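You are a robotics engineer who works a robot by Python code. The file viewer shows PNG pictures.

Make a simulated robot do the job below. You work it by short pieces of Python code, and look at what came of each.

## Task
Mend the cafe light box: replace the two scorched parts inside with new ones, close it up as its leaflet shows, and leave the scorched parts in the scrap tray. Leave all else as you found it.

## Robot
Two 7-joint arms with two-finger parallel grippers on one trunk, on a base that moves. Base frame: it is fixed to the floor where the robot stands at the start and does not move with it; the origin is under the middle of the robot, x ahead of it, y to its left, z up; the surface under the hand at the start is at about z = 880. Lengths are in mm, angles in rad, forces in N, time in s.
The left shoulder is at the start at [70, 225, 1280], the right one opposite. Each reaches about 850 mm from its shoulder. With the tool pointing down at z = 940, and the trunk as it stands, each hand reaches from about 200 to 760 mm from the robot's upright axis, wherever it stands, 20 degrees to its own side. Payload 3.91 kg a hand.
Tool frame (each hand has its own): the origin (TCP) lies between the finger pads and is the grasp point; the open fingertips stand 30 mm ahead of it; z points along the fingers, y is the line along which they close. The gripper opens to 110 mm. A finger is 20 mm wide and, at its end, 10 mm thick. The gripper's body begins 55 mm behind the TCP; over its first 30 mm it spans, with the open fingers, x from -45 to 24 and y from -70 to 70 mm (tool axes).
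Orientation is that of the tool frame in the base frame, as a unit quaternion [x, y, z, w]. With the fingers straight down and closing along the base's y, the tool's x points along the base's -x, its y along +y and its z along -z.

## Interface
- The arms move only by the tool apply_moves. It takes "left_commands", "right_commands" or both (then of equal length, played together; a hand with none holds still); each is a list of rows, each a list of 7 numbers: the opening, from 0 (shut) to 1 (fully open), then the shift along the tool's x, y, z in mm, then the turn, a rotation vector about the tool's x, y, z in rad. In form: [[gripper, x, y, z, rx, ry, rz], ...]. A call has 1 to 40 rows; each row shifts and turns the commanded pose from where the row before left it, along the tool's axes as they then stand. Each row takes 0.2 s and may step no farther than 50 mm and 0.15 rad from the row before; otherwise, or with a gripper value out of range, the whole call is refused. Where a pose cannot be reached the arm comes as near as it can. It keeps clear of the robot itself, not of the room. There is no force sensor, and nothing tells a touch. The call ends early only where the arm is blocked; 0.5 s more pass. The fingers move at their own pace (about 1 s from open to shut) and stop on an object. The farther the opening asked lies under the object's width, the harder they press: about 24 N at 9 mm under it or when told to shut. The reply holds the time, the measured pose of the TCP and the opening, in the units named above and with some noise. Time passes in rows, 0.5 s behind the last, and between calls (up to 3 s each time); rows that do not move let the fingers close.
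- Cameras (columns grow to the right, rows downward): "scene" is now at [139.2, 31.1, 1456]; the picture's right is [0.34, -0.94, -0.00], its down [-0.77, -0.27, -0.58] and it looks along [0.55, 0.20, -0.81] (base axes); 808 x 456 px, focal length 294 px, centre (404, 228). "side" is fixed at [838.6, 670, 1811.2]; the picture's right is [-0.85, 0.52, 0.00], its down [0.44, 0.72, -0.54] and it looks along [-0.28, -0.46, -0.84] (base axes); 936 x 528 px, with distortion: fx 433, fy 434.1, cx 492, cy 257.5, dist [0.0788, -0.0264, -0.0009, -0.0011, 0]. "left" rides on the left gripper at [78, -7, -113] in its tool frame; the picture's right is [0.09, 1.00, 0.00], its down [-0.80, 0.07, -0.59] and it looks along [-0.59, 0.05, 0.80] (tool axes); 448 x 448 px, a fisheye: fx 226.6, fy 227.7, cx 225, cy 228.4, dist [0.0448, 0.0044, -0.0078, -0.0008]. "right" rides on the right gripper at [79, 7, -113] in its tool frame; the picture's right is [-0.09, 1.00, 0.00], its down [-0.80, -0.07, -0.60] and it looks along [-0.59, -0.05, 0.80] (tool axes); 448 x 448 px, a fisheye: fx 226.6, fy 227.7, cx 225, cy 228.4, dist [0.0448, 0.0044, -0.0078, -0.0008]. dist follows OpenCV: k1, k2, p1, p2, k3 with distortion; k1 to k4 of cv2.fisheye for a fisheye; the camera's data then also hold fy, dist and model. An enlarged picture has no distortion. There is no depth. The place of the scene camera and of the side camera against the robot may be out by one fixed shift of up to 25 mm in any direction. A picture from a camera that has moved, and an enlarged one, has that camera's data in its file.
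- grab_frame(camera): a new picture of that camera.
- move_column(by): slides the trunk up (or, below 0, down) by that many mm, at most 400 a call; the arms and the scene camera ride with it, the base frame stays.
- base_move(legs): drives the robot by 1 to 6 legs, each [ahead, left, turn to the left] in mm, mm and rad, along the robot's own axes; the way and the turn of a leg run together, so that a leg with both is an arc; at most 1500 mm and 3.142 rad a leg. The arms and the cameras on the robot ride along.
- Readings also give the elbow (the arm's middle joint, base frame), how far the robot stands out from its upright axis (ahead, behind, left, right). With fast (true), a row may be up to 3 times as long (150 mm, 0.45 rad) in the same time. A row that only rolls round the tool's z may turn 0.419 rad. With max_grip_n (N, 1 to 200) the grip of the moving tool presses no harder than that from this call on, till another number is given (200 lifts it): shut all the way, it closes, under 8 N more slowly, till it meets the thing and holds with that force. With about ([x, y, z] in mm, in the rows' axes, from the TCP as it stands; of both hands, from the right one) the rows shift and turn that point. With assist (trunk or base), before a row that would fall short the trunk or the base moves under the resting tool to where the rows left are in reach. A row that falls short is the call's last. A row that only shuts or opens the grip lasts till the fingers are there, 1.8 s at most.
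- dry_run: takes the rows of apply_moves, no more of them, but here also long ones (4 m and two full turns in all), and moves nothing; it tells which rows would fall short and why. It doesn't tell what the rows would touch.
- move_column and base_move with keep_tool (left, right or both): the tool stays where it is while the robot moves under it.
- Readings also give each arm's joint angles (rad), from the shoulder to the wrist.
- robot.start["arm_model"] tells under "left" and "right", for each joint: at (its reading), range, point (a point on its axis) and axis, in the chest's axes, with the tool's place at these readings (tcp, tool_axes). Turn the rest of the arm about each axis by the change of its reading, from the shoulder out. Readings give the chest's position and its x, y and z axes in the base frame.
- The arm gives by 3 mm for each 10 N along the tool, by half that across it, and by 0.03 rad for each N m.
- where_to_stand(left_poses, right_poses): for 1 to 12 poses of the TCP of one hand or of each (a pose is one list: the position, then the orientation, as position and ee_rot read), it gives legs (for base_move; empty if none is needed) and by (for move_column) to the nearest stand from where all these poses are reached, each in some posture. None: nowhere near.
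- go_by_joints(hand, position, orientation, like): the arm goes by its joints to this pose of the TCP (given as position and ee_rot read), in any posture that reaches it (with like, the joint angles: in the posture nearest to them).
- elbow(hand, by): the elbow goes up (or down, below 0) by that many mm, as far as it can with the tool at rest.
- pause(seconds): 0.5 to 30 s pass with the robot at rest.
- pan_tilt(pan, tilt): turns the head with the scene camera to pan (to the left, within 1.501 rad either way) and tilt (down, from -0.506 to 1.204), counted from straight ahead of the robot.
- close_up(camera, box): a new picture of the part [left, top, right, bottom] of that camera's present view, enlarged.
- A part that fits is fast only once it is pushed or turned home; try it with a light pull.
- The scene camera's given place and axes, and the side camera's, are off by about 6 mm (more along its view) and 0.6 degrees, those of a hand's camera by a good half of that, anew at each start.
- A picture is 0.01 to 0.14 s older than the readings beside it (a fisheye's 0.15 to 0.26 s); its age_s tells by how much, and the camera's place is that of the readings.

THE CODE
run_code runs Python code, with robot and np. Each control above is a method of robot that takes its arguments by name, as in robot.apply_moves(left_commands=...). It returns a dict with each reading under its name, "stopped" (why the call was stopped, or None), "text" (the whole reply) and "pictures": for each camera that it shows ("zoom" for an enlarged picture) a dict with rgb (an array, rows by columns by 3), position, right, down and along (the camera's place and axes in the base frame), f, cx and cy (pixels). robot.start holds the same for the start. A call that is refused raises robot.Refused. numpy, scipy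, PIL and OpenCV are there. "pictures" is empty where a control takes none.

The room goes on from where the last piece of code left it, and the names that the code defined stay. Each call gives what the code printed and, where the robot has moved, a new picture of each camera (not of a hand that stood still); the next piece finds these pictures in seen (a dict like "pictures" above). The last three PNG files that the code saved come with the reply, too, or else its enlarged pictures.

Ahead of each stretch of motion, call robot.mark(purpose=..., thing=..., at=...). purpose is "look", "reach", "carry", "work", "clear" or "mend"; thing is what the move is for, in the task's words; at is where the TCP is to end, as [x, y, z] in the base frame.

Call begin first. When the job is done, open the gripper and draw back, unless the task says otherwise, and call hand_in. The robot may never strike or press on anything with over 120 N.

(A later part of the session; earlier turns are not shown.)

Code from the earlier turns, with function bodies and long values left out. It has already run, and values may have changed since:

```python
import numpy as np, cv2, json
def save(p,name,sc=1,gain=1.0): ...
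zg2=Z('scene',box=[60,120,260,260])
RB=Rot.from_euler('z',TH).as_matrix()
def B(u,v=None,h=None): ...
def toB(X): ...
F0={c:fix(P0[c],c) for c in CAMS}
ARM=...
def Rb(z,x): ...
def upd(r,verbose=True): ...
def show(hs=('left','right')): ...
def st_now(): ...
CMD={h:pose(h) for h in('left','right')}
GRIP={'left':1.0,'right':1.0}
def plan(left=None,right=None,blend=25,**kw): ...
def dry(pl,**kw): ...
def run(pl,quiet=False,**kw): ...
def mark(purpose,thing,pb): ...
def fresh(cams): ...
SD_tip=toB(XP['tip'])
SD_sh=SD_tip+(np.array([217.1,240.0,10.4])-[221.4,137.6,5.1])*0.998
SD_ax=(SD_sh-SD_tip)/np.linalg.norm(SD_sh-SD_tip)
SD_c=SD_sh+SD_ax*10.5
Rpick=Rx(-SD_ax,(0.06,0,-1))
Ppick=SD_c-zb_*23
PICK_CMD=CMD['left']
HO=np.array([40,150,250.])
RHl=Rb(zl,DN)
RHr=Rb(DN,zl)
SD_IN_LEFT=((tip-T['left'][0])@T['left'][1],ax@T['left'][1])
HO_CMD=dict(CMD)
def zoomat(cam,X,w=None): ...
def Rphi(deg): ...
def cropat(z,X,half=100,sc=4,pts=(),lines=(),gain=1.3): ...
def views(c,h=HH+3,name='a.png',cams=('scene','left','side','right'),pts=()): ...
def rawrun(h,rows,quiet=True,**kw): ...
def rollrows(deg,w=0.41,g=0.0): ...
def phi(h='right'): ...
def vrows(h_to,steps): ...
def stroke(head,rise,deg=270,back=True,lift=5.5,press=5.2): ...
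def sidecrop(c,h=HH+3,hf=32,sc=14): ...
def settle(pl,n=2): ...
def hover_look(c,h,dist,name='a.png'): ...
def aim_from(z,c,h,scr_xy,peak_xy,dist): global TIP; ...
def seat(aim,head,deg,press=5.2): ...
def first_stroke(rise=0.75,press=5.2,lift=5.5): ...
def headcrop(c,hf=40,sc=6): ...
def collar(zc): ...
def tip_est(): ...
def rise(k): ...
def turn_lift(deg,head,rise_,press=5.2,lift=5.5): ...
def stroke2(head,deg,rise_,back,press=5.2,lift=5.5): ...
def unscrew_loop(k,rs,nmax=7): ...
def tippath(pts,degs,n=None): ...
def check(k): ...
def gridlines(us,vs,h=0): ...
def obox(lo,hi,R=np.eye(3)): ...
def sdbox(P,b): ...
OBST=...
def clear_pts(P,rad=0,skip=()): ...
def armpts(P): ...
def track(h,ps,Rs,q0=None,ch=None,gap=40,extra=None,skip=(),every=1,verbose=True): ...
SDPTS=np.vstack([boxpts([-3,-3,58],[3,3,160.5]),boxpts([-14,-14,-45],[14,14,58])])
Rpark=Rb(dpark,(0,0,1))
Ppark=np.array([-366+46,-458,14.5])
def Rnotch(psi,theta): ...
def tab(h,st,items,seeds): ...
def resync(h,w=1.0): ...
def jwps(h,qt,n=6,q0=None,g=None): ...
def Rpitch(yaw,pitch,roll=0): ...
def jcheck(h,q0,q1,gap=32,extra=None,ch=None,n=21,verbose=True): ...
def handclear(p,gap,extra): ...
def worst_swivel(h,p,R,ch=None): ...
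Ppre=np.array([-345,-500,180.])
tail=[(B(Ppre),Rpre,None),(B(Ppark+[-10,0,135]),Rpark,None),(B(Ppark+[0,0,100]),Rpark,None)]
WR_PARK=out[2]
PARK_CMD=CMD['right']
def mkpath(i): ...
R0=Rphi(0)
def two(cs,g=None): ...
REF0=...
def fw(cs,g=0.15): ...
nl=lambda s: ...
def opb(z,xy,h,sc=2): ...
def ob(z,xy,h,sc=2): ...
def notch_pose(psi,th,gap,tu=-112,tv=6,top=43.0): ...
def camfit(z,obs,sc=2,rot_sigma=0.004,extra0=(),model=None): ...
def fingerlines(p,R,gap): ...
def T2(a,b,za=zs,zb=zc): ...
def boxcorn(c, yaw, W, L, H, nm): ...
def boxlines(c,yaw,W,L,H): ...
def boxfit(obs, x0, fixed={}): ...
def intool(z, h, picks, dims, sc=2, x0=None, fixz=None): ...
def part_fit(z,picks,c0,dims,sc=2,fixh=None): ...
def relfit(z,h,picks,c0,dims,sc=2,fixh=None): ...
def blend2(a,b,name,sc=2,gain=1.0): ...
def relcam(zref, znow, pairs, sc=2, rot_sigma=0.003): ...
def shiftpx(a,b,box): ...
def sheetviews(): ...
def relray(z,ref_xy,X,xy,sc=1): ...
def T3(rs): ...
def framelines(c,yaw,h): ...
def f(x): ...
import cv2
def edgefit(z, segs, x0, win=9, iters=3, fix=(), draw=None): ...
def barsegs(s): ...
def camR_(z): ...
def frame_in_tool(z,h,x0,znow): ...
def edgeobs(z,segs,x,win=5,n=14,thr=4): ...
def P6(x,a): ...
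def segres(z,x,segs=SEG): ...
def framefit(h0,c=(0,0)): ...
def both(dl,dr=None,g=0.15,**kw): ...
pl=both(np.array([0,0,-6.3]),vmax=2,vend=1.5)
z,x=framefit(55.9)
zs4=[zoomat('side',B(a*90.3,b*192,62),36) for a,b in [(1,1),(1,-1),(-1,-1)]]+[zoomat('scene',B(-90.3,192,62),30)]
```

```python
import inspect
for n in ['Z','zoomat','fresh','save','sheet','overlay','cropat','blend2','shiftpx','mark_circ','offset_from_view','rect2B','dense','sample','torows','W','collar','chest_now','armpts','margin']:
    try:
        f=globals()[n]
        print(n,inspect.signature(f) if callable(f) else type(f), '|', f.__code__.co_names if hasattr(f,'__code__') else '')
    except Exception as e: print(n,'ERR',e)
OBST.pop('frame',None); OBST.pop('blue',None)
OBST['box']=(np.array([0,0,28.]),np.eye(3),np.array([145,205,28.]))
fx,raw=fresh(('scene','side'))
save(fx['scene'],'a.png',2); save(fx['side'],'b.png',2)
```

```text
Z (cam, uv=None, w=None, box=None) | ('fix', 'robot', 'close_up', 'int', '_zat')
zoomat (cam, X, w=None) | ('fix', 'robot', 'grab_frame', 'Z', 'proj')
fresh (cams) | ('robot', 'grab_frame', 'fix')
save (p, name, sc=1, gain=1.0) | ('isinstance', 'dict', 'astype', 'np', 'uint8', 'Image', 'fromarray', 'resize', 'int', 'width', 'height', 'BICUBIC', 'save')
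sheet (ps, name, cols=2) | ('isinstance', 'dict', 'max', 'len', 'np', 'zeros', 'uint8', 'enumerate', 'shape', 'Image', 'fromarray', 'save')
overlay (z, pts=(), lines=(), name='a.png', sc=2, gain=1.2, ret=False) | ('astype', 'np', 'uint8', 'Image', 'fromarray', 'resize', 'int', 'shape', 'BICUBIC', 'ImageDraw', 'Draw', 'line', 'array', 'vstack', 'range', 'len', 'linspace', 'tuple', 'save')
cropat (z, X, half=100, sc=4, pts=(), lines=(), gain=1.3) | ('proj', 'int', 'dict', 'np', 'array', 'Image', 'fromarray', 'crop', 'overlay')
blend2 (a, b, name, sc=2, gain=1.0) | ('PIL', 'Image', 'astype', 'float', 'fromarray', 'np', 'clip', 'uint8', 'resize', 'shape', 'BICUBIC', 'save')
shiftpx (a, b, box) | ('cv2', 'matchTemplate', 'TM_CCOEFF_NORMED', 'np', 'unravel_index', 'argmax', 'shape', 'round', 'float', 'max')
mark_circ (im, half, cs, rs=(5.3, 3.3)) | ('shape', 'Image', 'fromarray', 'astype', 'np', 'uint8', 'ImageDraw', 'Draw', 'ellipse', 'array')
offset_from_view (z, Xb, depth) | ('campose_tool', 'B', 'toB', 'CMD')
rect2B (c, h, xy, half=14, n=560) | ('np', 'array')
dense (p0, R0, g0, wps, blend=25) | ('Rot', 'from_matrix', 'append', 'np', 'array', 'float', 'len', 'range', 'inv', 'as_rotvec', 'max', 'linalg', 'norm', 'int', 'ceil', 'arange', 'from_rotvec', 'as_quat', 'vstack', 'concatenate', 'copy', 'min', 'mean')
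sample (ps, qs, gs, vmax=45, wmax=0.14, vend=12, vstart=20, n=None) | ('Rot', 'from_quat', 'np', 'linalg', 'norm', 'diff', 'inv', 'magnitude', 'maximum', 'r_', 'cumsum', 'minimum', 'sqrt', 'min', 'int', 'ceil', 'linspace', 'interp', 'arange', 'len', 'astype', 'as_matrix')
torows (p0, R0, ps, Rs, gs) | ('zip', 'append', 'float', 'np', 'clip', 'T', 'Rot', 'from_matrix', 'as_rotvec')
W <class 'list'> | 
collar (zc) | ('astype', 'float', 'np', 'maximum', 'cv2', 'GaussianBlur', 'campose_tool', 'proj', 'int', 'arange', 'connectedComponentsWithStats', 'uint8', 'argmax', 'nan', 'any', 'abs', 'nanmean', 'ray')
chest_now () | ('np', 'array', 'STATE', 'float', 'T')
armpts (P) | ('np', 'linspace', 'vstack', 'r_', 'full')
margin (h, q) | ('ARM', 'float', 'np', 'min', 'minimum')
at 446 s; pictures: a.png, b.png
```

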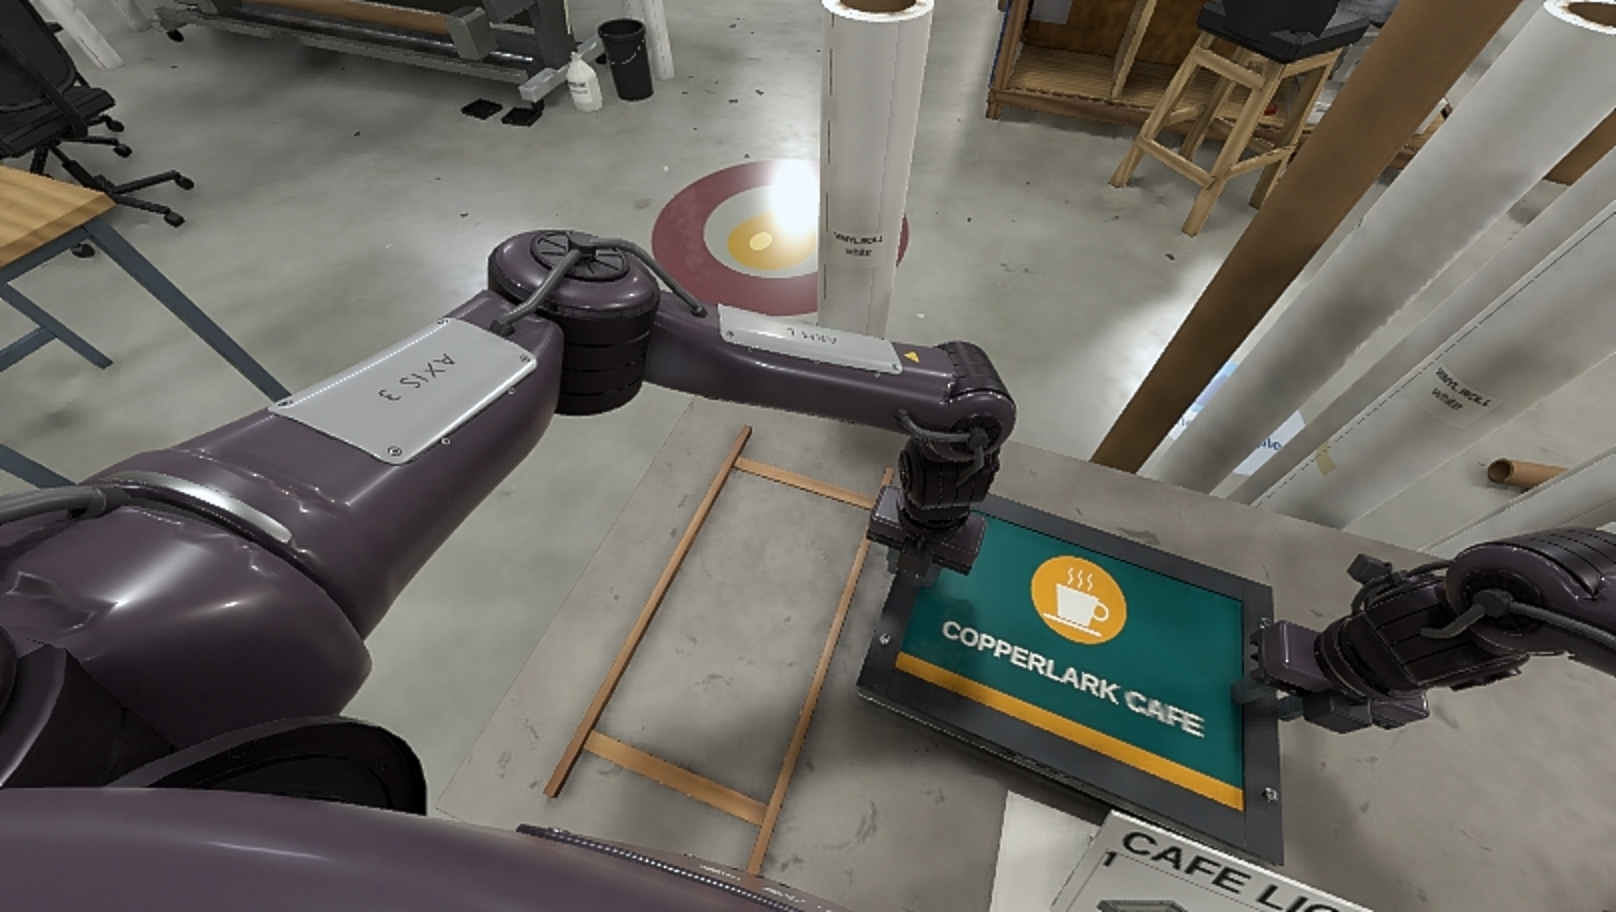

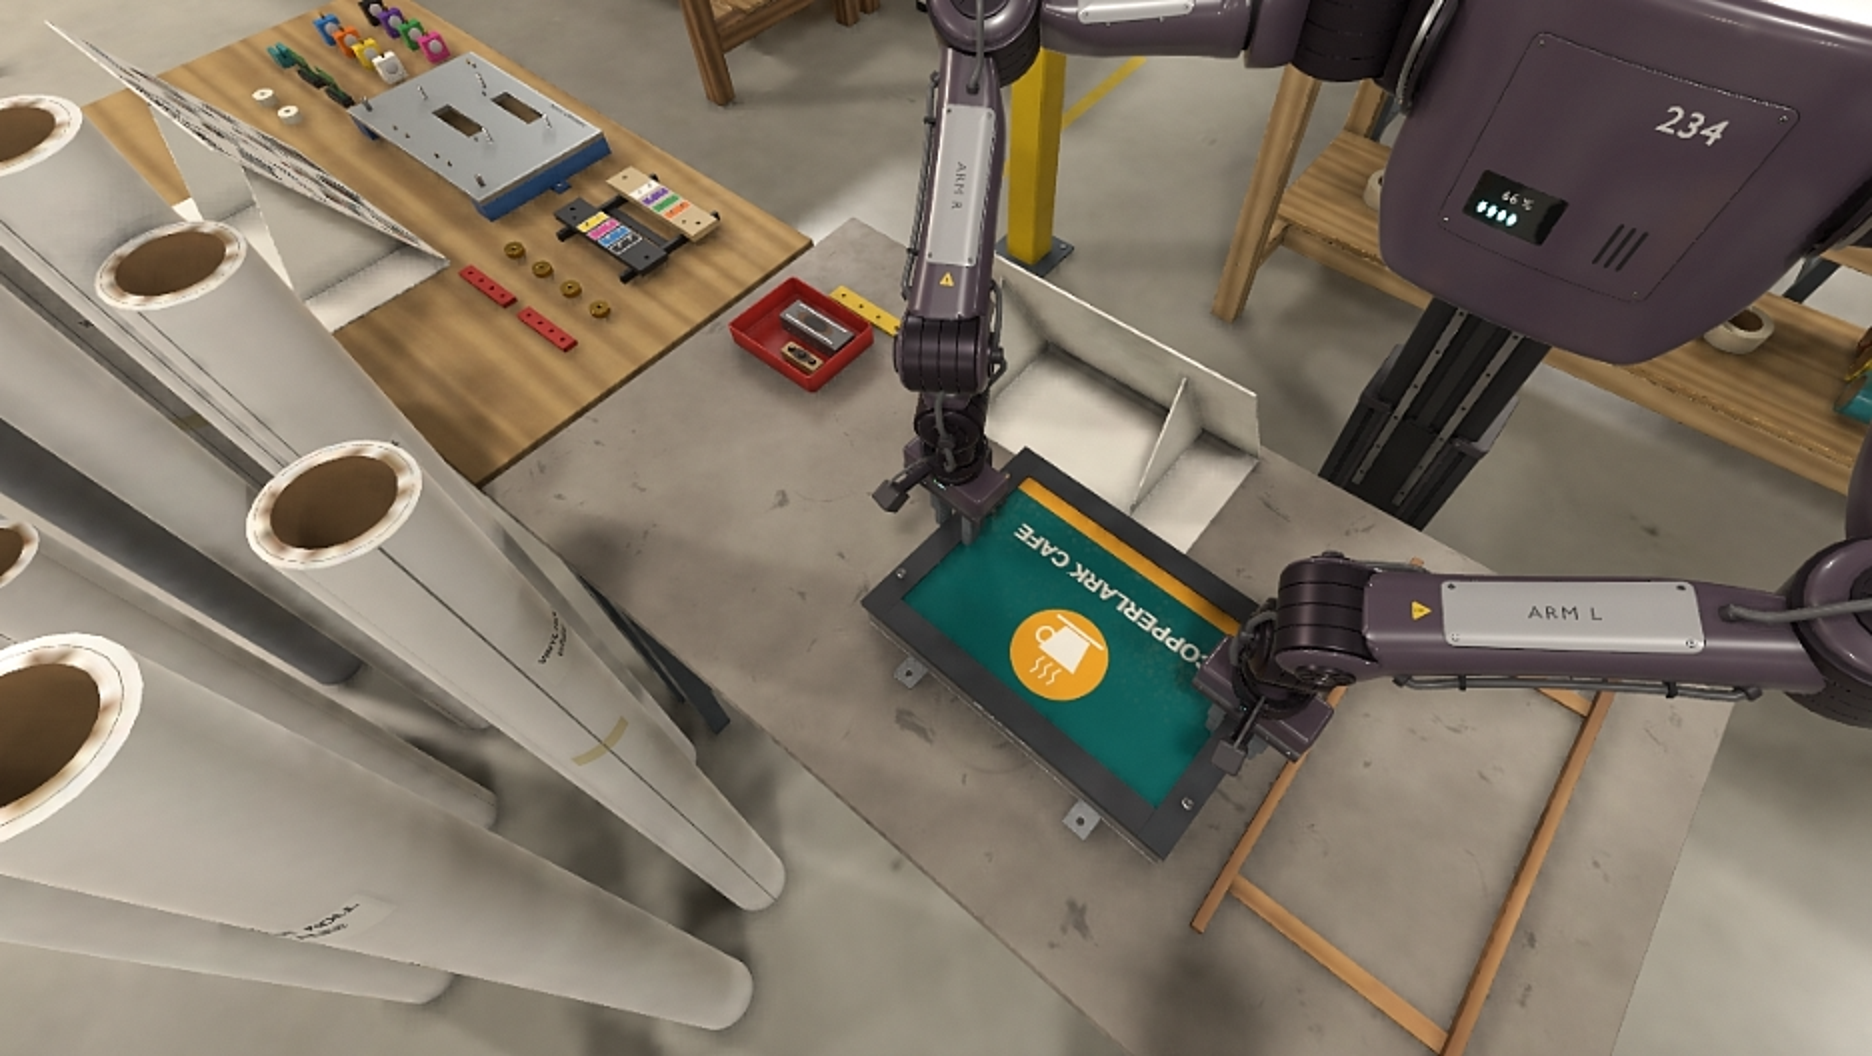

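```python
np.set_printoptions(suppress=True,precision=3,linewidth=200)
def pw(W):
    for w in W:
        R=RB.T@w[1]
        print('  ',toB(w[0]).round(1),'x',R[:,0].round(2),'z',R[:,2].round(2),w[2:] )
print('WR_PARK');pw(WR_PARK)
try:
    print('tail');pw(tail)
except Exception as e: print(e,tail)
print('Ppre',Ppre,'Ppark',Ppark); print((RB.T@Rpark)); print('PARK_CMD',toB(PARK_CMD[0]),RB.T@PARK_CMD[1])
print('HO',HO); print(RB.T@RHl); print(RB.T@RHr); print(HO_CMD); print(SD_IN_LEFT)
print(SD_tip,SD_sh,SD_ax,SD_c,Ppick); print(RB.T@Rpick); print(PICK_CMD)
show()
print(st_now())
print(ARM['right'].keys() if isinstance(ARM['right'],dict) else ARM['right'])
print(SDPTS.shape, SDPTS.min(0), SDPTS.max(0))
```

```text
WR_PARK
   [ -71.9 -197.9  265. ] x [0.03 1.   0.  ] z [ 0.  0. -1.] (None,)
   [  92.2 -340.8  287.5] x [0.63 0.74 0.25] z [ 0.39 -0.02 -0.92] (None,)
   [  -0.  -580.8  262.8] x [0.38 0.13 0.92] z [ 0.86  0.31 -0.4 ] (None,)
   [-228.3 -601.2  223.1] x [ 0.15 -0.23  0.96] z [ 0.97  0.2  -0.1 ] (None,)
tail
   [-345. -500.  180.] x [0.2  0.01 0.98] z [ 0.98  0.04 -0.2 ] (None,)
   [-330.  -458.   149.5] x [0.05 0.   1.  ] z [ 1.    0.04 -0.05] (None,)
   [-320.  -458.   114.5] x [0.05 0.   1.  ] z [ 1.    0.04 -0.05] (None,)
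Ppre [-345. -500.  180.] Ppark [-320.  -458.    14.5]
[[ 0.052  0.044  0.998]
 [ 0.002 -0.999  0.044]
 [ 0.999  0.    -0.052]]
PARK_CMD [-320.  -458.    15.5] [[ 0.052  0.044  0.998]
 [ 0.002 -0.999  0.044]
 [ 0.999  0.    -0.052]]
HO [ 40. 150. 250.]
[[ 0.     0.707  0.707]
 [ 0.     0.707 -0.707]
 [-1.     0.     0.   ]]
[[ 0.707 -0.707  0.   ]
 [-0.707 -0.707  0.   ]
 [ 0.     0.    -1.   ]]
{'left': (array([ 504.614,  538.904, 1128.283]), array([[ 0.   ,  0.462,  0.887],
       [ 0.   ,  0.887, -0.462],
       [-1.   ,  0.   ,  0.   ]])), 'right': (array([ 523.407,  530.012, 1173.995]), array([[ 0.964, -0.267, -0.003],
       [-0.267, -0.964, -0.004],
       [-0.002,  0.004, -1.   ]]))}
(array([114.061,  -0.312,  21.983]), array([-1.   ,  0.009,  0.01 ]))
[220.885 137.32    5.441] [216.593 239.516  10.73 ] [-0.042  0.998  0.052] [216.153 249.992  11.272] [214.826 248.75   34.2  ]
[[ 0.042 -0.997  0.058]
 [-0.998 -0.039  0.054]
 [-0.052 -0.06  -0.997]]
(array([660.535, 674.991, 912.483]), array([[ 0.34 , -0.94 ,  0.039],
       [-0.939, -0.337,  0.069],
       [-0.052, -0.06 , -0.997]]))
left tcp [  0.591 187.698  83.017] z [-0.002 -0.002 -1.   ] x [ 1.    -0.006 -0.002] gap 32.0 q [ 1.288  0.18  -1.822  1.306 -1.203 -0.194 -0.506] elbow [-118.  431.  452.]
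right tcp [  -0.317 -188.175   83.717] z [-0.001 -0.006 -1.   ] x [ 1.     0.    -0.001] gap 31.9 q [ 1.504  1.04  -2.142  1.595 -0.942 -0.056 -0.965] elbow [-199. -309.  516.]
base [-462.175  151.696] 0.054 chest [53.7, 378.6, 1419.0] t 446.0
(np.float64(-462.17544485729604), np.float64(151.69590870527716), np.float64(0.054015220503732975), 1419.0)
dict_keys(['at', 'rng', 'pt', 'ax', 'tcp', 'R'])
(200, 3) [-14. -14. -45.] [ 14.   14.  160.5]
at 446 s; pictures: none, as the robot has not moved
```

```python
import os,glob
print(os.getcwd(), sorted(glob.glob('*.png')))
L=[]
for k,v in list(globals().items()):
    if isinstance(v,dict) and 'rgb' in v:
        L.append((k,v))
    elif isinstance(v,dict):
        for kk,vv in v.items():
            if isinstance(vv,dict) and 'rgb' in vv: L.append((k+'.'+str(kk),vv))
    elif isinstance(v,(list,tuple)):
        for i,vv in enumerate(v):
            if isinstance(vv,dict) and 'rgb' in vv: L.append((k+'[%d]'%i,vv))
Xl=B(-277,-190,134)
for k,v in L:
    try:
        d=Xl-np.array(v['position']); c=d@np.array(v['along'])/np.linalg.norm(d)
        pb=toB(np.array(v['position']))
        if pb[0]<-300 and c>0.7: print(k,pb.round(0),round(c,2),round(v['f']),v['rgb'].shape)
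    except Exception as e: pass
print(len(L))
```

```text
/workdir/runs/start0 ['a.png', 'b.png', 'c.png', 'h1.png']
P0.scene [-477. -208.  578.] 0.98 294 (456, 808, 3)
zg2 [-472. -205.  559.] 0.98 956 (456, 808, 3)
F0.scene [-472. -205.  559.] 0.98 294 (456, 808, 3)
131
at 446 s; pictures: none, as the robot has not moved
```

```python
save(zg2,'a.png',2); save(F0['scene'],'b.png',2)
for k,v in L:
    try:
        pb=toB(np.array(v['position']))
        if v['f']>500: print(k,pb.round(0),round(v['f']),end=' | ')
    except: pass
```

```text
zs1 [382. 191. 933.] 924 | zs2 [391. 194. 919.] 4478 | zs3 [382. 191. 933.] 841 | z [391. 194. 919.] 1002 | zg1 [389. 193. 917.] 1845 | zg2 [-472. -205.  559.] 956 | zg3 [-313.  130.  345.] 1236 | zg4 [389. 193. 917.] 3075 | zb [-199.  439.  225.] 690 | zs2f [391. 197. 919.] 2183 | zc [-318.  189.  704.] 3938 | zsd [-320.  195.  559.] 2157 | zg [393. 193. 920.] 3315 | zgr [393. 193. 920.] 2416 | za [391. 194. 919.] 2108 | V.sFL [391. 194. 919.] 6848 | V.sFR [391. 194. 919.] 6848 | V.sNL [391. 194. 919.] 6848 | V.rFL [125.   4. 355.] 1084 | V.rFR [125.   4. 355.] 913 | V.cNL [-318.  189.  704.] 4698 | V.cNR [-318.  189.  704.] 4698 | V.cFL [-318.  189.  704.] 4616 | zc2 [-317.  192.  704.] 638 | REFZ.FL [391. 194. 919.] 2622 | REFZ.NL [391. 194. 919.] 2602 | REFZ.FR [391. 194. 919.] 2600 | REFZ.NR [391. 194. 919.] 2597 | z1 [391. 194. 919.] 5719 | z2 [391. 194. 919.] 5719 | zt [391. 194. 919.] 3694 | zrf [398. 196. 903.] 1016 | zc1 [-432. -466.  103.] 1072 | zc3 [-431. -469.  191.] 561 | REF0.side [391. 194. 919.] 1002 | REF0.scene [-317.  188.  719.] 669 | zs [391. 194. 919.] 1002 | zsf [391. 194. 919.] 4516 | z3 [391. 194. 919.] 6848 | REF_SHEETS.side [391. 194. 919.] 1002 | zi [-249.  164.   94.] 1331 | qi [-255.  165.   95.] 1331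 | REF_TILT.side [391. 194. 919.] 1002 | REF_TILT.FL [391. 194. 919.] 6848 | REF_TILT.FR [391. 194. 919.] 6848 | REF_TILT.scene [-319.  188.  704.] 638 | REF_LIFT.side [391. 194. 919.] 1002 | ZZ.('drv', 'side') [391. 194. 919.] 5190 | ZZ.('drv', 'scene') [-317.  193.  704.] 3041 | ZZ.('led', 'side') [391. 194. 919.] 6783 | ZZ.('led', 'scene') [-317.  193.  704.] 3954 | ZZ.('ndrv', 'side') [391. 194. 919.] 4093 | ZZ.('ndrv', 'scene') [-317.  193.  704.] 2372 | ZZ.('nled', 'side') [391. 194. 919.] 6717 | ZZ.('nled', 'scene') [-317.  193.  704.] 3954 | zt2 [ 50. -82. 353.] 541 | DRV_REF.side [391. 194. 919.] 4478 | zp [391. 194. 919.] 5719 | LED_REF.side [391. 194. 919.] 5719 | zs0 [391. 194. 919.] 5719 | GAPREF [125.   4. 355.] 1580 | g2 [125.   4. 355.] 1580 | g3 [125.   4. 355.] 1568 | zf[0] [391. 194. 919.] 5895 | zf[1] [391. 194. 919.] 5719 | zf[2] [391. 194. 919.] 5837 | zs4[0] [391. 194. 919.] 6848 | zs4[1] [391. 194. 919.] 6848 | zs4[2] [391. 194. 919.] 6848 | zs4[3] [-316.  189.  699.] 4698 | zA [391. 194. 919.] 6848 | zB [391. 194. 919.] 6848 | zC [-316.  189.  699.] 4698 | zD [-316.  189.  699.] 4698 |
at 446 s; pictures: a.png, b.png
```

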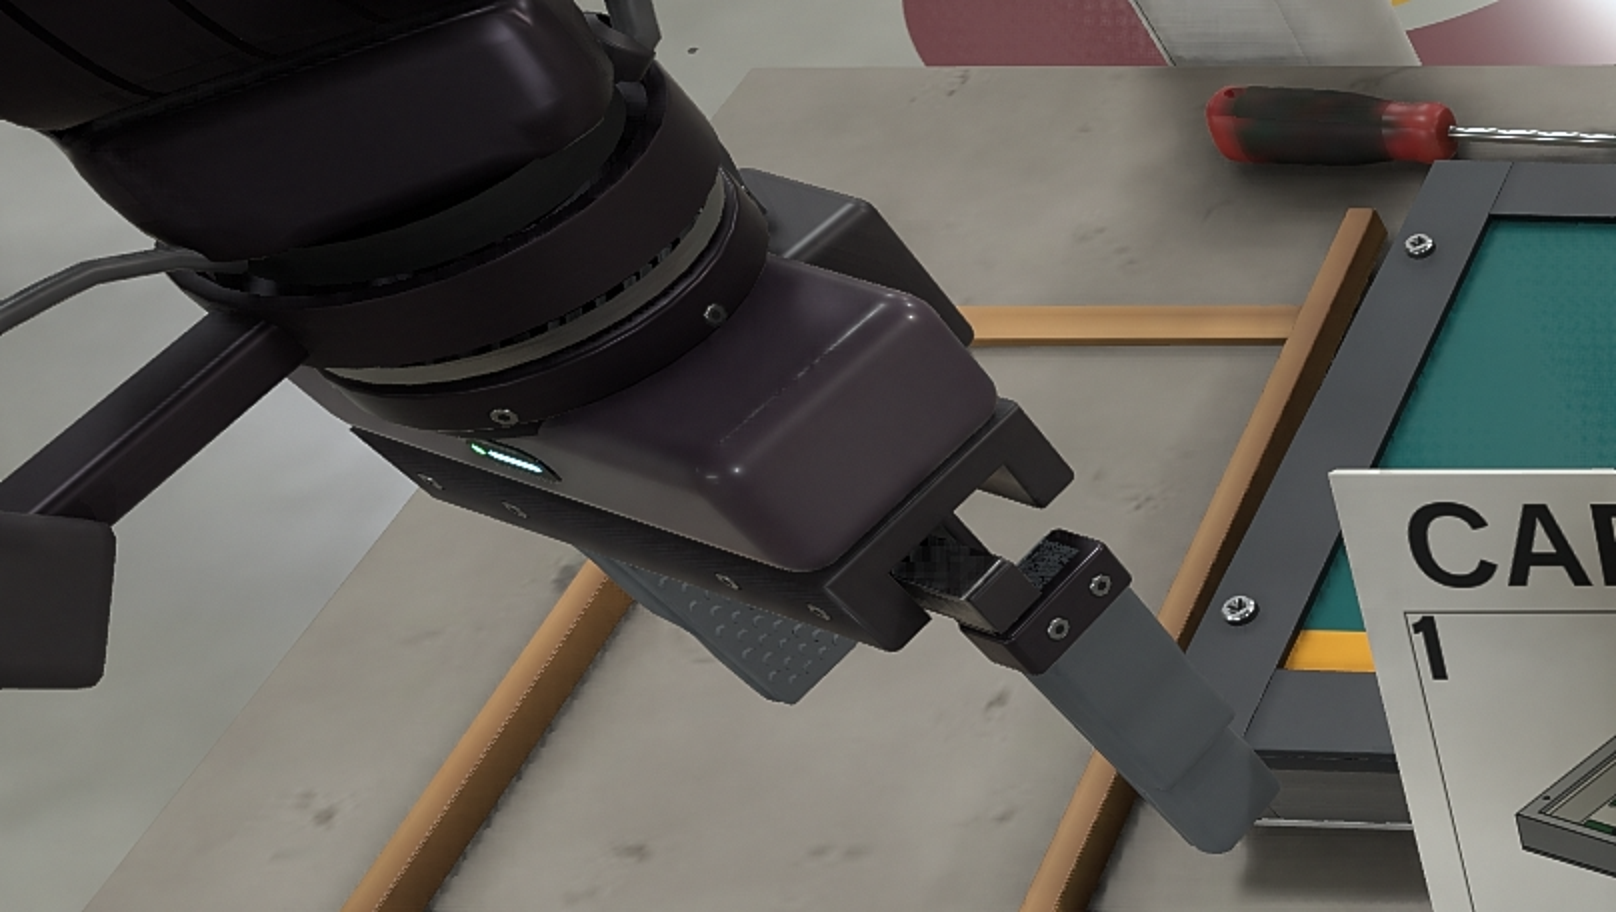

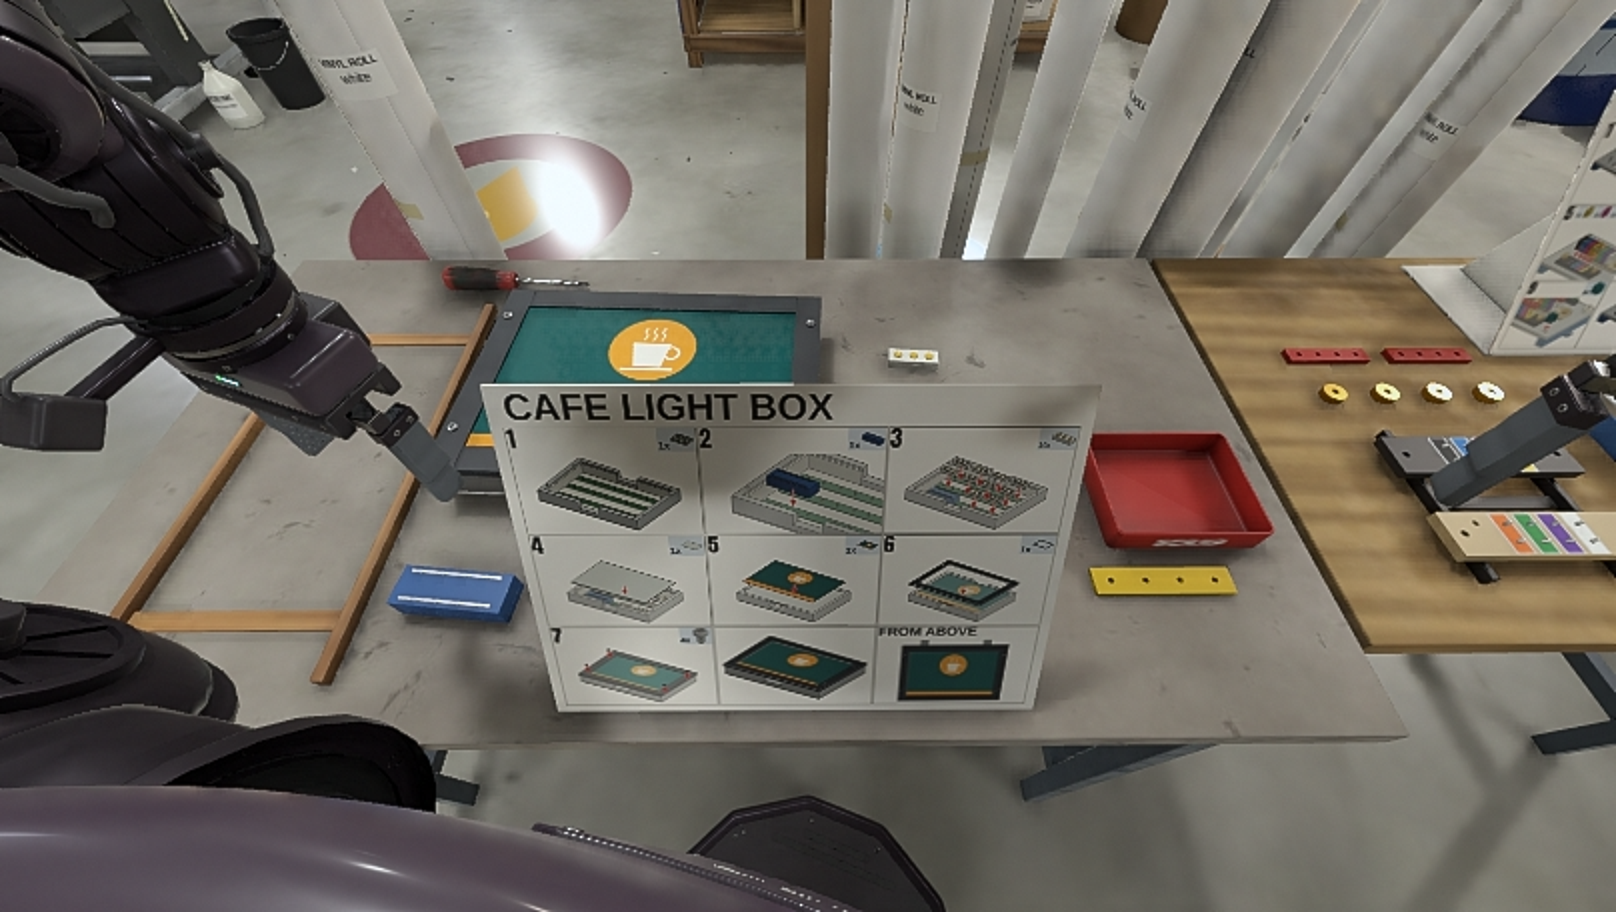

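```python
R0=Rphi(0)
pl0=toB(CMD['left'][0]); pr0=toB(CMD['right'][0])
print(pl0,pr0, ARM['right']['rng'])
def Rxz(x,z): return Rb(z,x)
WRa=[(B(pr0[0],pr0[1],150),R0,0.42),
     (B(75,-340,260),Rb([0.39,-0.02,-0.92],[0.8,0.45,0.3]),None),
     WR_PARK[2],WR_PARK[3],tail[0]]
GRIP_save=dict(GRIP)
GRIP['left']=GRIP['right']=0.42
pl=plan(right=WRa,blend=40)
GRIP.update(GRIP_save)
print(type(pl), pl.keys(), [type(x) for x in pl['right']] if isinstance(pl['right'],(tuple,list)) else pl['right'].keys())
r=dry(pl)
```

```text
[  0.1 188.5  83.1] [  -0.6 -188.    83.7] [[-1.152  2.967]
 [-0.401  2.566]
 [-2.566  2.566]
 [ 0.035  2.513]
 [-1.466  1.466]
 [-2.007  2.007]
 [-3.002  3.002]]
<class 'dict'> dict_keys(['right']) dict_keys(['rows', 'ps', 'Rs', 'gs'])
dry 22 rows: every row is in reach
at 446 s; pictures: scene, side
```

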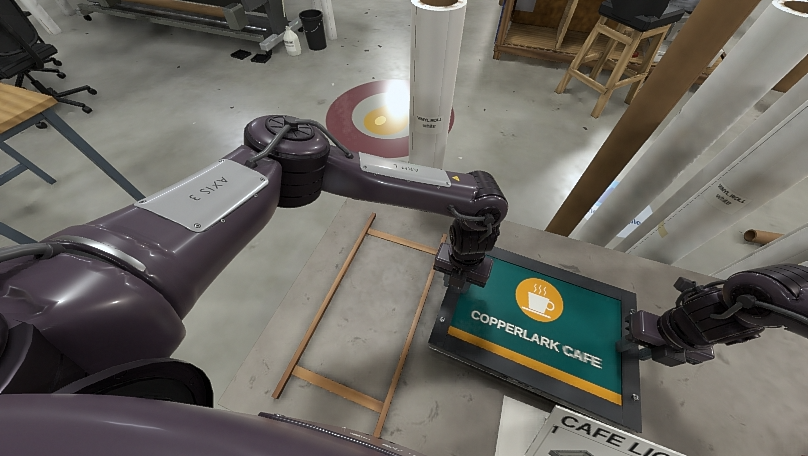

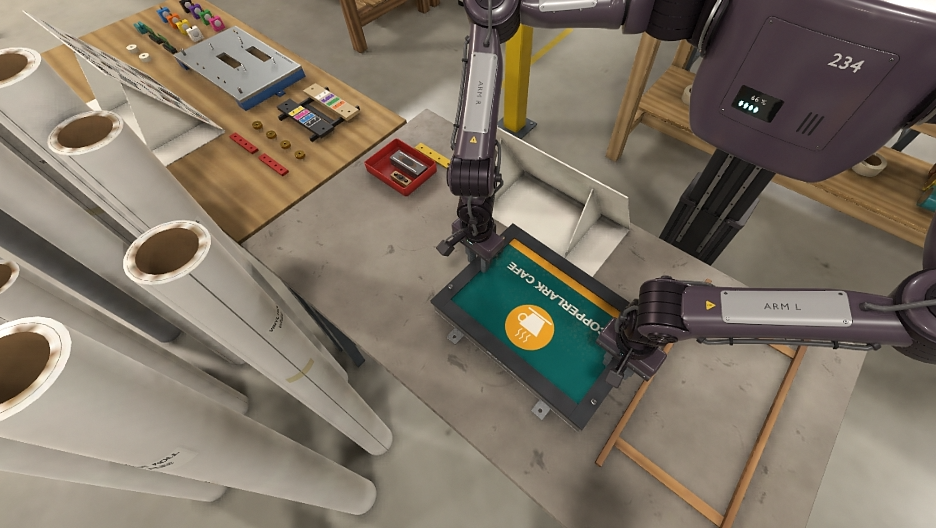

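```python
def mk(left=None,right=None,g=0.42,**kw):
    gs=dict(GRIP); GRIP['left']=GRIP['right']=g
    try: return plan(left=left,right=right,**kw)
    finally: GRIP.update(gs)
for dz in (86,70,55,40):
    tl=[(B(-345,-500,80+dz),tail[0][1],None),(B(-385,-460,25+dz),Rpark,None),(B(-320,-458,14.5+dz),Rpark,None)]
    pl=mk(right=WRa[:4]+tl,blend=30)
    print(dz,end=' '); r=dry(pl)
tl=[(B(-345,-500,80+86),tail[0][1],None),(B(-385,-460,25+86),Rpark,None),(B(-320,-458,14.5+86),Rpark,None)]
pl=mk(right=WRa[:4]+tl,blend=30)
o=track('right',pl['right']['ps'],pl['right']['Rs'],gap=46,every=2)
```

```text
86 dry 26 rows: every row is in reach
70 dry 26 rows: every row is in reach
55 dry 26 rows: every row is in reach
40 dry 26 rows: every row is in reach
0 0.0 0.43 [ 1.5   1.08 -2.05  1.63 -1.04 -0.07 -0.98] [-207. -321.  520.] arm (142, 'board') hand (23, 'box')
2 0.0 0.33 [ 1.67  1.23 -2.03  1.71 -1.14 -0.09 -1.15] [-242. -342.  542.] arm (162, 'board') hand (87, 'box')
4 0.0 0.36 [ 1.72  1.38 -1.95  1.67 -1.1  -0.12 -1.56] [-285. -360.  544.] arm (182, 'board') hand (142, 'box')
6 0.0 0.49 [ 1.69  1.54 -1.83  1.57 -0.97 -0.02 -1.96] [-331. -370.  538.] arm (184, 'board') hand (183, 'board')
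8 0.0 0.75 [ 1.57  1.72 -1.81  1.44 -0.67  0.3  -2.1 ] [-384. -373.  535.] arm (137, 'board') hand (144, 'board')
10 0.0 0.62 [ 1.46  1.71 -1.95  1.15 -0.21  0.74 -1.97] [-385. -373.  535.] arm (145, 'board') hand (142, 'board')
12 0.1 0.37 [ 0.12  1.3  -0.86  0.4   0.84  1.16 -1.13] [-336. -356.  448.] arm (124, 'board') hand (171, 'board')
14 0.0 0.43 [-0.44  1.19 -0.16  0.47  0.88  1.28 -1.11] [-392. -351.  427.] arm (154, 'board') hand (153, 'board')
16 0.0 0.45 [-0.64  1.02  0.26  0.48  0.71  1.46 -1.23] [-437. -335.  406.] arm (183, 'table2') hand (157, 'board')
18 0.1 0.32 [-0.84  0.86  0.35  0.61  0.96  1.41 -1.14] [-492. -311.  398.] arm (186, 'table') hand (129, 'board')
20 0.2 0.08 [-1.07  0.76  0.2   0.82  1.24  1.15 -1.22] [-543. -292.  421.] arm (198, 'table') hand (87, 'board')
22 0.0 0.26 [-0.89  0.52  0.37  0.73  1.06  1.47 -1.46] [-556. -237.  365.] arm (182, 'table') hand (62, 'board')
24 0.0 0.32 [-0.83  0.53  0.29  0.76  0.98  1.39 -1.59] [-544. -238.  354.] arm (134, 'table') hand (23, 'board')
25 0.0 0.32 [-0.83  0.55  0.25  0.79  0.97  1.34 -1.61] [-541. -243.  356.] arm (120, 'table') hand (20, 'board')
at 446 s; pictures: scene, side
```

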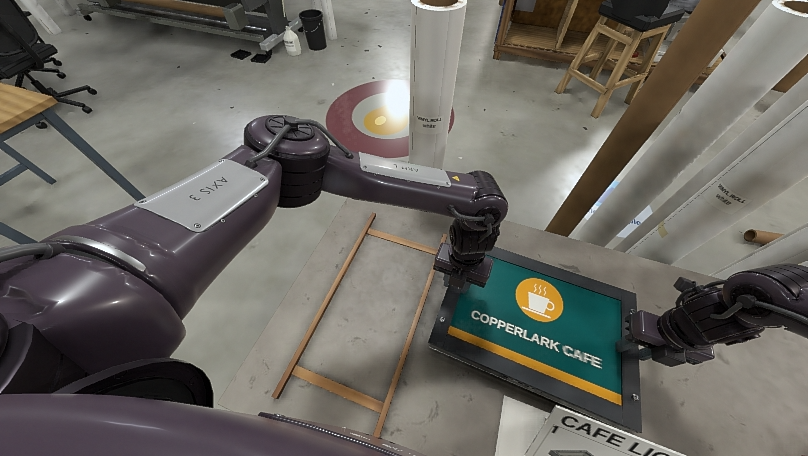

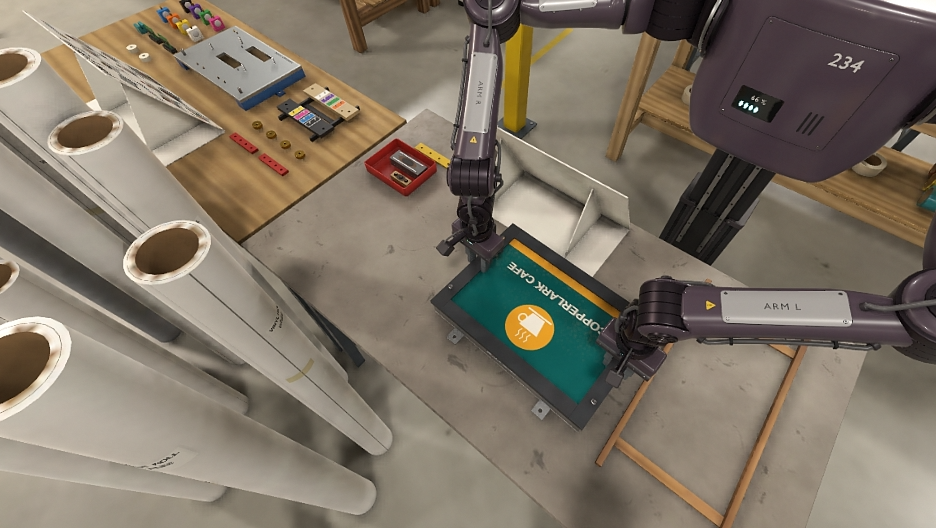

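```python
zl=(RB.T@RHl)[:,2]
for Wp in ([-130,400,270],[-140,330,300]):
    WLa=[(B(pl0[0],pl0[1],150),R0,0.42),(B(*Wp),RHl,0.55),(B(*(HO-120*zl)),RHl,None),(B(*HO),RHl,None)]
    pl=mk(left=WLa,blend=40)
    r=dry(pl)
    o=track('left',pl['left']['ps'],pl['left']['Rs'],gap=60,every=3)
```

```text
dry 28 rows: every row is in reach
0 0.0 0.33 [ 1.45  0.17 -1.97  1.39 -1.13 -0.05 -0.38] [-106.  424.  497.] arm (186, 'box') hand (24, 'box')
3 0.0 0.51 [ 1.6   0.45 -2.    1.67 -0.96  0.14 -0.17] [-128.  506.  540.] arm (241, 'box') hand (81, 'box')
6 0.0 0.65 [ 1.48  0.81 -1.89  1.83 -0.82  0.22 -0.08] [-192.  593.  516.] arm (266, 'box') hand (104, 'box')
9 0.0 0.56 [ 1.29  1.13 -1.76  1.95 -0.62  0.35  0.03] [-275.  647.  498.] arm (262, 'rail2') hand (129, 'box')
12 0.0 0.48 [ 1.07  1.38 -1.69  2.04 -0.31  0.5   0.21] [-351.  671.  503.] arm (238, 'rail2') hand (158, 'box')
15 0.0 0.42 [ 0.85  1.55 -1.71  2.1   0.15  0.6   0.5 ] [-399.  677.  523.] arm (220, 'rail2') hand (148, 'rail2')
18 0.0 0.38 [ 0.63  1.62 -1.78  2.14  0.65  0.61  0.83] [-417.  677.  536.] arm (209, 'rail2') hand (149, 'rail2')
21 0.0 0.35 [ 0.55  1.36 -1.69  2.16  0.72  0.31  0.83] [-375.  668.  470.] arm (188, 'rail2') hand (147, 'rail2')
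24 0.0 0.51 [ 0.6   0.96 -1.57  2.    0.58  0.05  0.78] [-306.  617.  387.] arm (176, 'box') hand (101, 'box')
27 0.0 0.68 [ 0.65  0.75 -1.49  1.83  0.49 -0.02  0.81] [-268.  574.  356.] arm (152, 'box') hand (92, 'box')
dry 27 rows: every row is in reach
0 0.0 0.33 [ 1.45  0.17 -1.97  1.39 -1.13 -0.05 -0.38] [-106.  424.  497.] arm (186, 'box') hand (24, 'box')
3 0.0 0.51 [ 1.61  0.43 -2.    1.68 -0.96  0.14 -0.14] [-125.  500.  543.] arm (243, 'box') hand (81, 'box')
6 0.0 0.65 [ 1.5   0.77 -1.88  1.85 -0.81  0.2  -0.02] [-183.  584.  519.] arm (266, 'box') hand (102, 'box')
9 0.0 0.51 [ 1.31  1.08 -1.75  2.   -0.62  0.28  0.11] [-262.  640.  497.] arm (281, 'rail2') hand (125, 'box')
12 0.0 0.38 [ 1.08  1.34 -1.67  2.13 -0.3   0.37  0.28] [-339.  668.  499.] arm (257, 'rail2') hand (154, 'box')
15 0.0 0.27 [ 0.86  1.52 -1.7   2.24  0.13  0.43  0.49] [-392.  676.  517.] arm (239, 'rail2') hand (180, 'rail2')
18 0.0 0.18 [ 0.62  1.6  -1.76  2.33  0.59  0.43  0.7 ] [-413.  677.  531.] arm (229, 'rail2') hand (183, 'rail2')
21 0.0 0.33 [ 0.56  1.23 -1.66  2.18  0.68  0.18  0.76] [-354.  656.  440.] arm (200, 'rail2') hand (147, 'box')
24 0.0 0.58 [ 0.63  0.87 -1.54  1.93  0.54  0.01  0.8 ] [-288.  599.  373.] arm (164, 'box') hand (94, 'box')
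26 0.0 0.68 [ 0.65  0.75 -1.5   1.83  0.49 -0.02  0.81] [-267.  574.  357.] arm (152, 'box') hand (92, 'box')
at 446 s; pictures: scene, side
```

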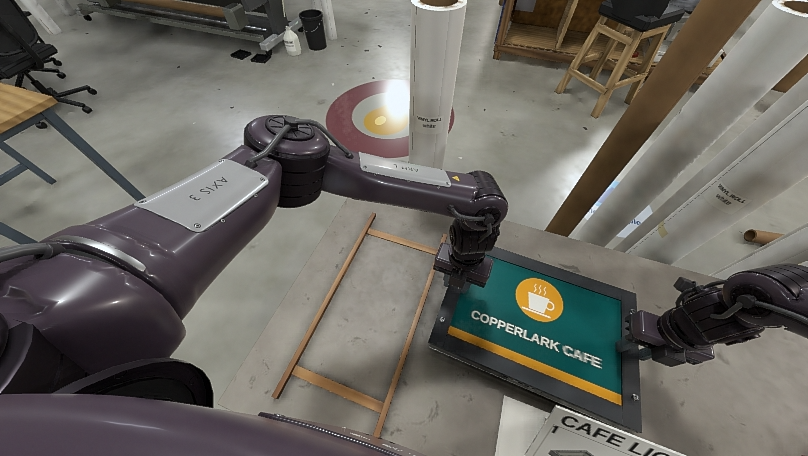

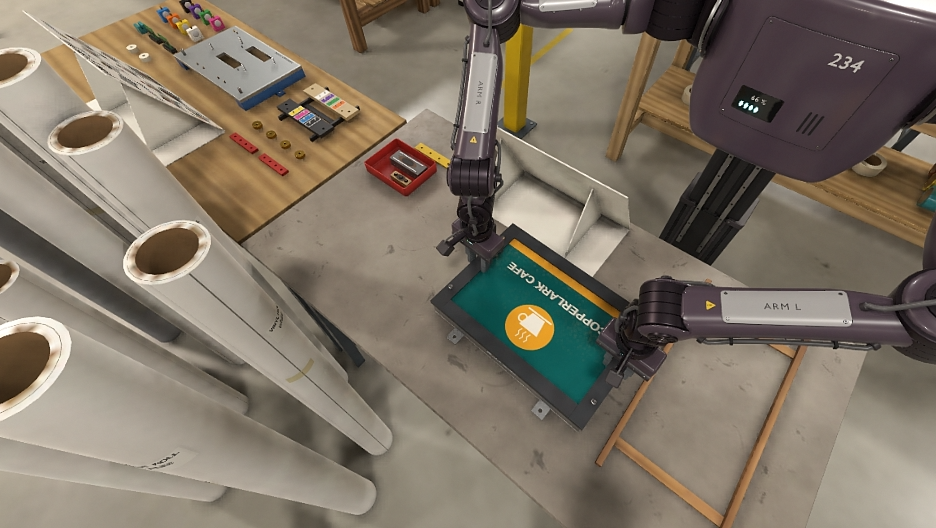

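```python
WAIT_L=np.array([-100,380,270.])
mark('clear','frame',(pr0[0],pr0[1],150))
r=upd(robot.apply_moves(left_commands=[[0.42,0,0,0,0,0,0]],right_commands=[[0.42,0,0,0,0,0,0]]),False)
GRIP['left']=GRIP['right']=0.42
show()
WLa=[(B(pl0[0],pl0[1],150),R0,0.42),(B(*WAIT_L),RHl,0.55)]
WRb=WRa[:4]+[(B(-345,-500,190),tail[0][1],0.5),(B(-345,-456,175),Rpark,0.5)]
pl=plan(left=WLa,right=WRb,blend=30)
r=dry(pl)
print(np.array([toB(p) for p in pl['right']['ps'][:6]]).round(1)); print(np.array([toB(p) for p in pl['left']['ps'][:6]]).round(1))
o=track('right',pl['right']['ps'],pl['right']['Rs'],gap=55,every=3)
```

```text
left tcp [  0.471 187.317  82.917] z [-0.002 -0.002 -1.   ] x [ 1.    -0.006 -0.002] gap 45.6 q [ 1.288  0.178 -1.822  1.302 -1.203 -0.192 -0.508] elbow [-120.  429.  454.]
right tcp [  -0.347 -188.27    83.617] z [ 0.     0.002 -1.   ] x [ 1.    -0.002  0.   ] gap 46.6 q [ 1.503  1.042 -2.14   1.592 -0.941 -0.047 -0.97 ] elbow [-199. -309.  516.]
base [-462.175  151.696] 0.054 chest [53.3, 378.6, 1418.9] t 446.8
dry 24 rows: every row is in reach
[[  -0.6 -188.   109.3]
 [   2.2 -193.6  146.6]
 [  16.4 -222.3  174.8]
 [  32.6 -254.7  198.2]
 [  48.7 -287.1  221.7]
 [  64.8 -319.5  245.2]]
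[[  0.1 188.5 106.8]
 [ -0.6 189.9 141.9]
 [ -5.4 199.1 156.6]
 [-10.3 208.4 162.5]
 [-15.2 217.7 168.3]
 [-20.1 227.1 174.2]]
0 0.0 0.43 [ 1.5   1.08 -2.05  1.63 -1.04 -0.07 -0.98] [-207. -321.  520.] arm (142, 'board') hand (23, 'box')
3 0.0 0.34 [ 1.7   1.31 -2.    1.7  -1.13 -0.11 -1.35] [-265. -352.  544.] arm (171, 'board') hand (110, 'box')
6 0.0 0.49 [ 1.7   1.54 -1.84  1.57 -0.98 -0.02 -1.96] [-330. -370.  538.] arm (184, 'board') hand (183, 'board')
9 0.0 0.72 [ 1.51  1.74 -1.85  1.32 -0.5   0.51 -2.09] [-391. -373.  536.] arm (135, 'board') hand (135, 'board')
12 0.1 0.37 [ 0.14  1.3  -0.88  0.4   0.84  1.16 -1.13] [-335. -356.  448.] arm (123, 'board') hand (172, 'board')
15 0.0 0.45 [-0.56  1.11  0.06  0.49  0.82  1.36 -1.15] [-416. -344.  417.] arm (168, 'board') hand (152, 'board')
18 0.1 0.29 [-0.86  0.87  0.36  0.63  1.    1.4  -1.1 ] [-494. -312.  403.] arm (191, 'table') hand (125, 'board')
21 2.1 0.0 [-1.15  0.79  0.06  0.86  1.47  0.97 -1.13] [-549. -296.  436.] arm (211, 'table') hand (76, 'board')
23 0.2 0.0 [-1.15  0.6   0.26  1.05  1.24  1.16 -1.39] [-581. -258.  423.] arm (189, 'table') hand (56, 'board')
at 447 s; pictures: scene, right, left, side
```

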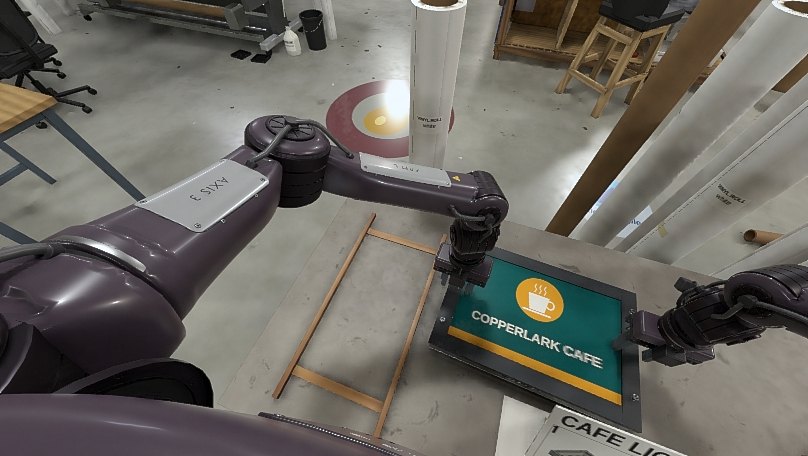

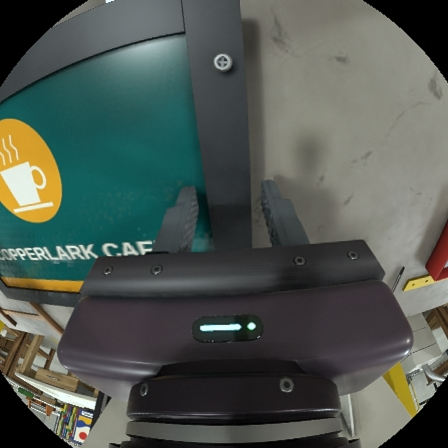

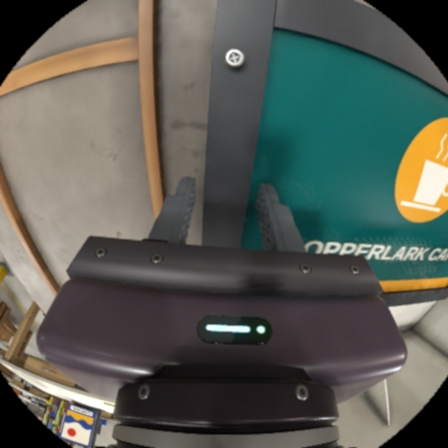

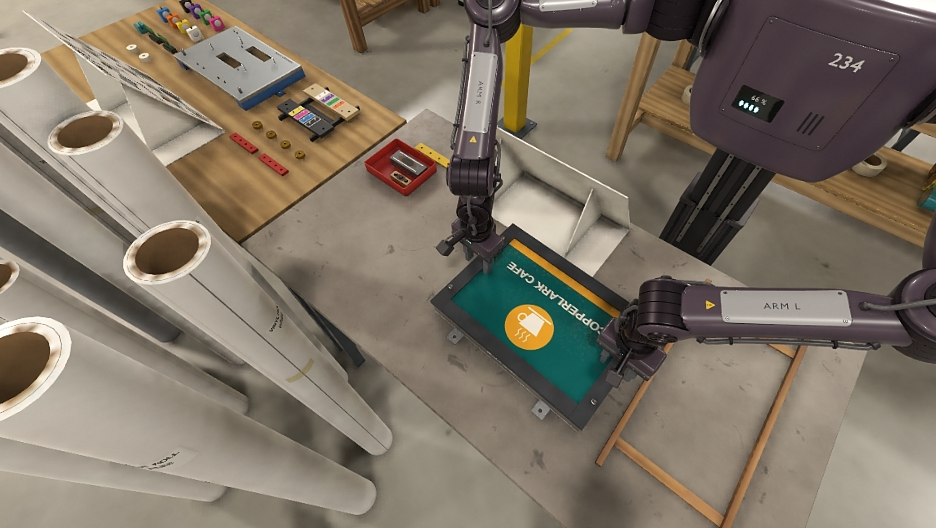

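```python
WRb=WRa[:4]+[(B(-340,-500,180),tail[0][1],0.5),(B(-325,-456,155),Rpark,0.5)]
pl=plan(left=WLa,right=WRb,blend=30)
r=robot.dry_run(left_commands=pl['left']['rows'],right_commands=pl['right']['rows']); print(r['text'][:200])
if 'every row is in reach' in r['text']:
    mark('reach','screwdriver',(-320,-455,15))
    run(pl)
```

```text
every row is in reach
left err (array([ 2. , -1.2,  0.1]), array([-0.5,  1.9, -3.7]))
right err (array([ 0.3, -1.1, -0.5]), array([-2.5, -1.4,  0.2]))
left tcp [-97.969 378.814 270.117] z [ 0.704 -0.71  -0.001] x [-0.002 -0.    -1.   ] gap 60.0 q [ 0.333  1.534 -1.487  2.135  0.754  0.485  0.948] elbow [-408.  682.  513.]
right tcp [-324.732 -457.069  154.517] z [ 0.998  0.044 -0.051] x [0.051 0.005 0.999] gap 54.7 q [-0.995  0.653  0.122  0.895  1.333  1.119 -1.312] elbow [-555. -264.  397.]
base [-462.175  151.696] 0.054 chest [48.1, 378.3, 1422.3] t 455.6
at 456 s; pictures: scene, right, left, side
```

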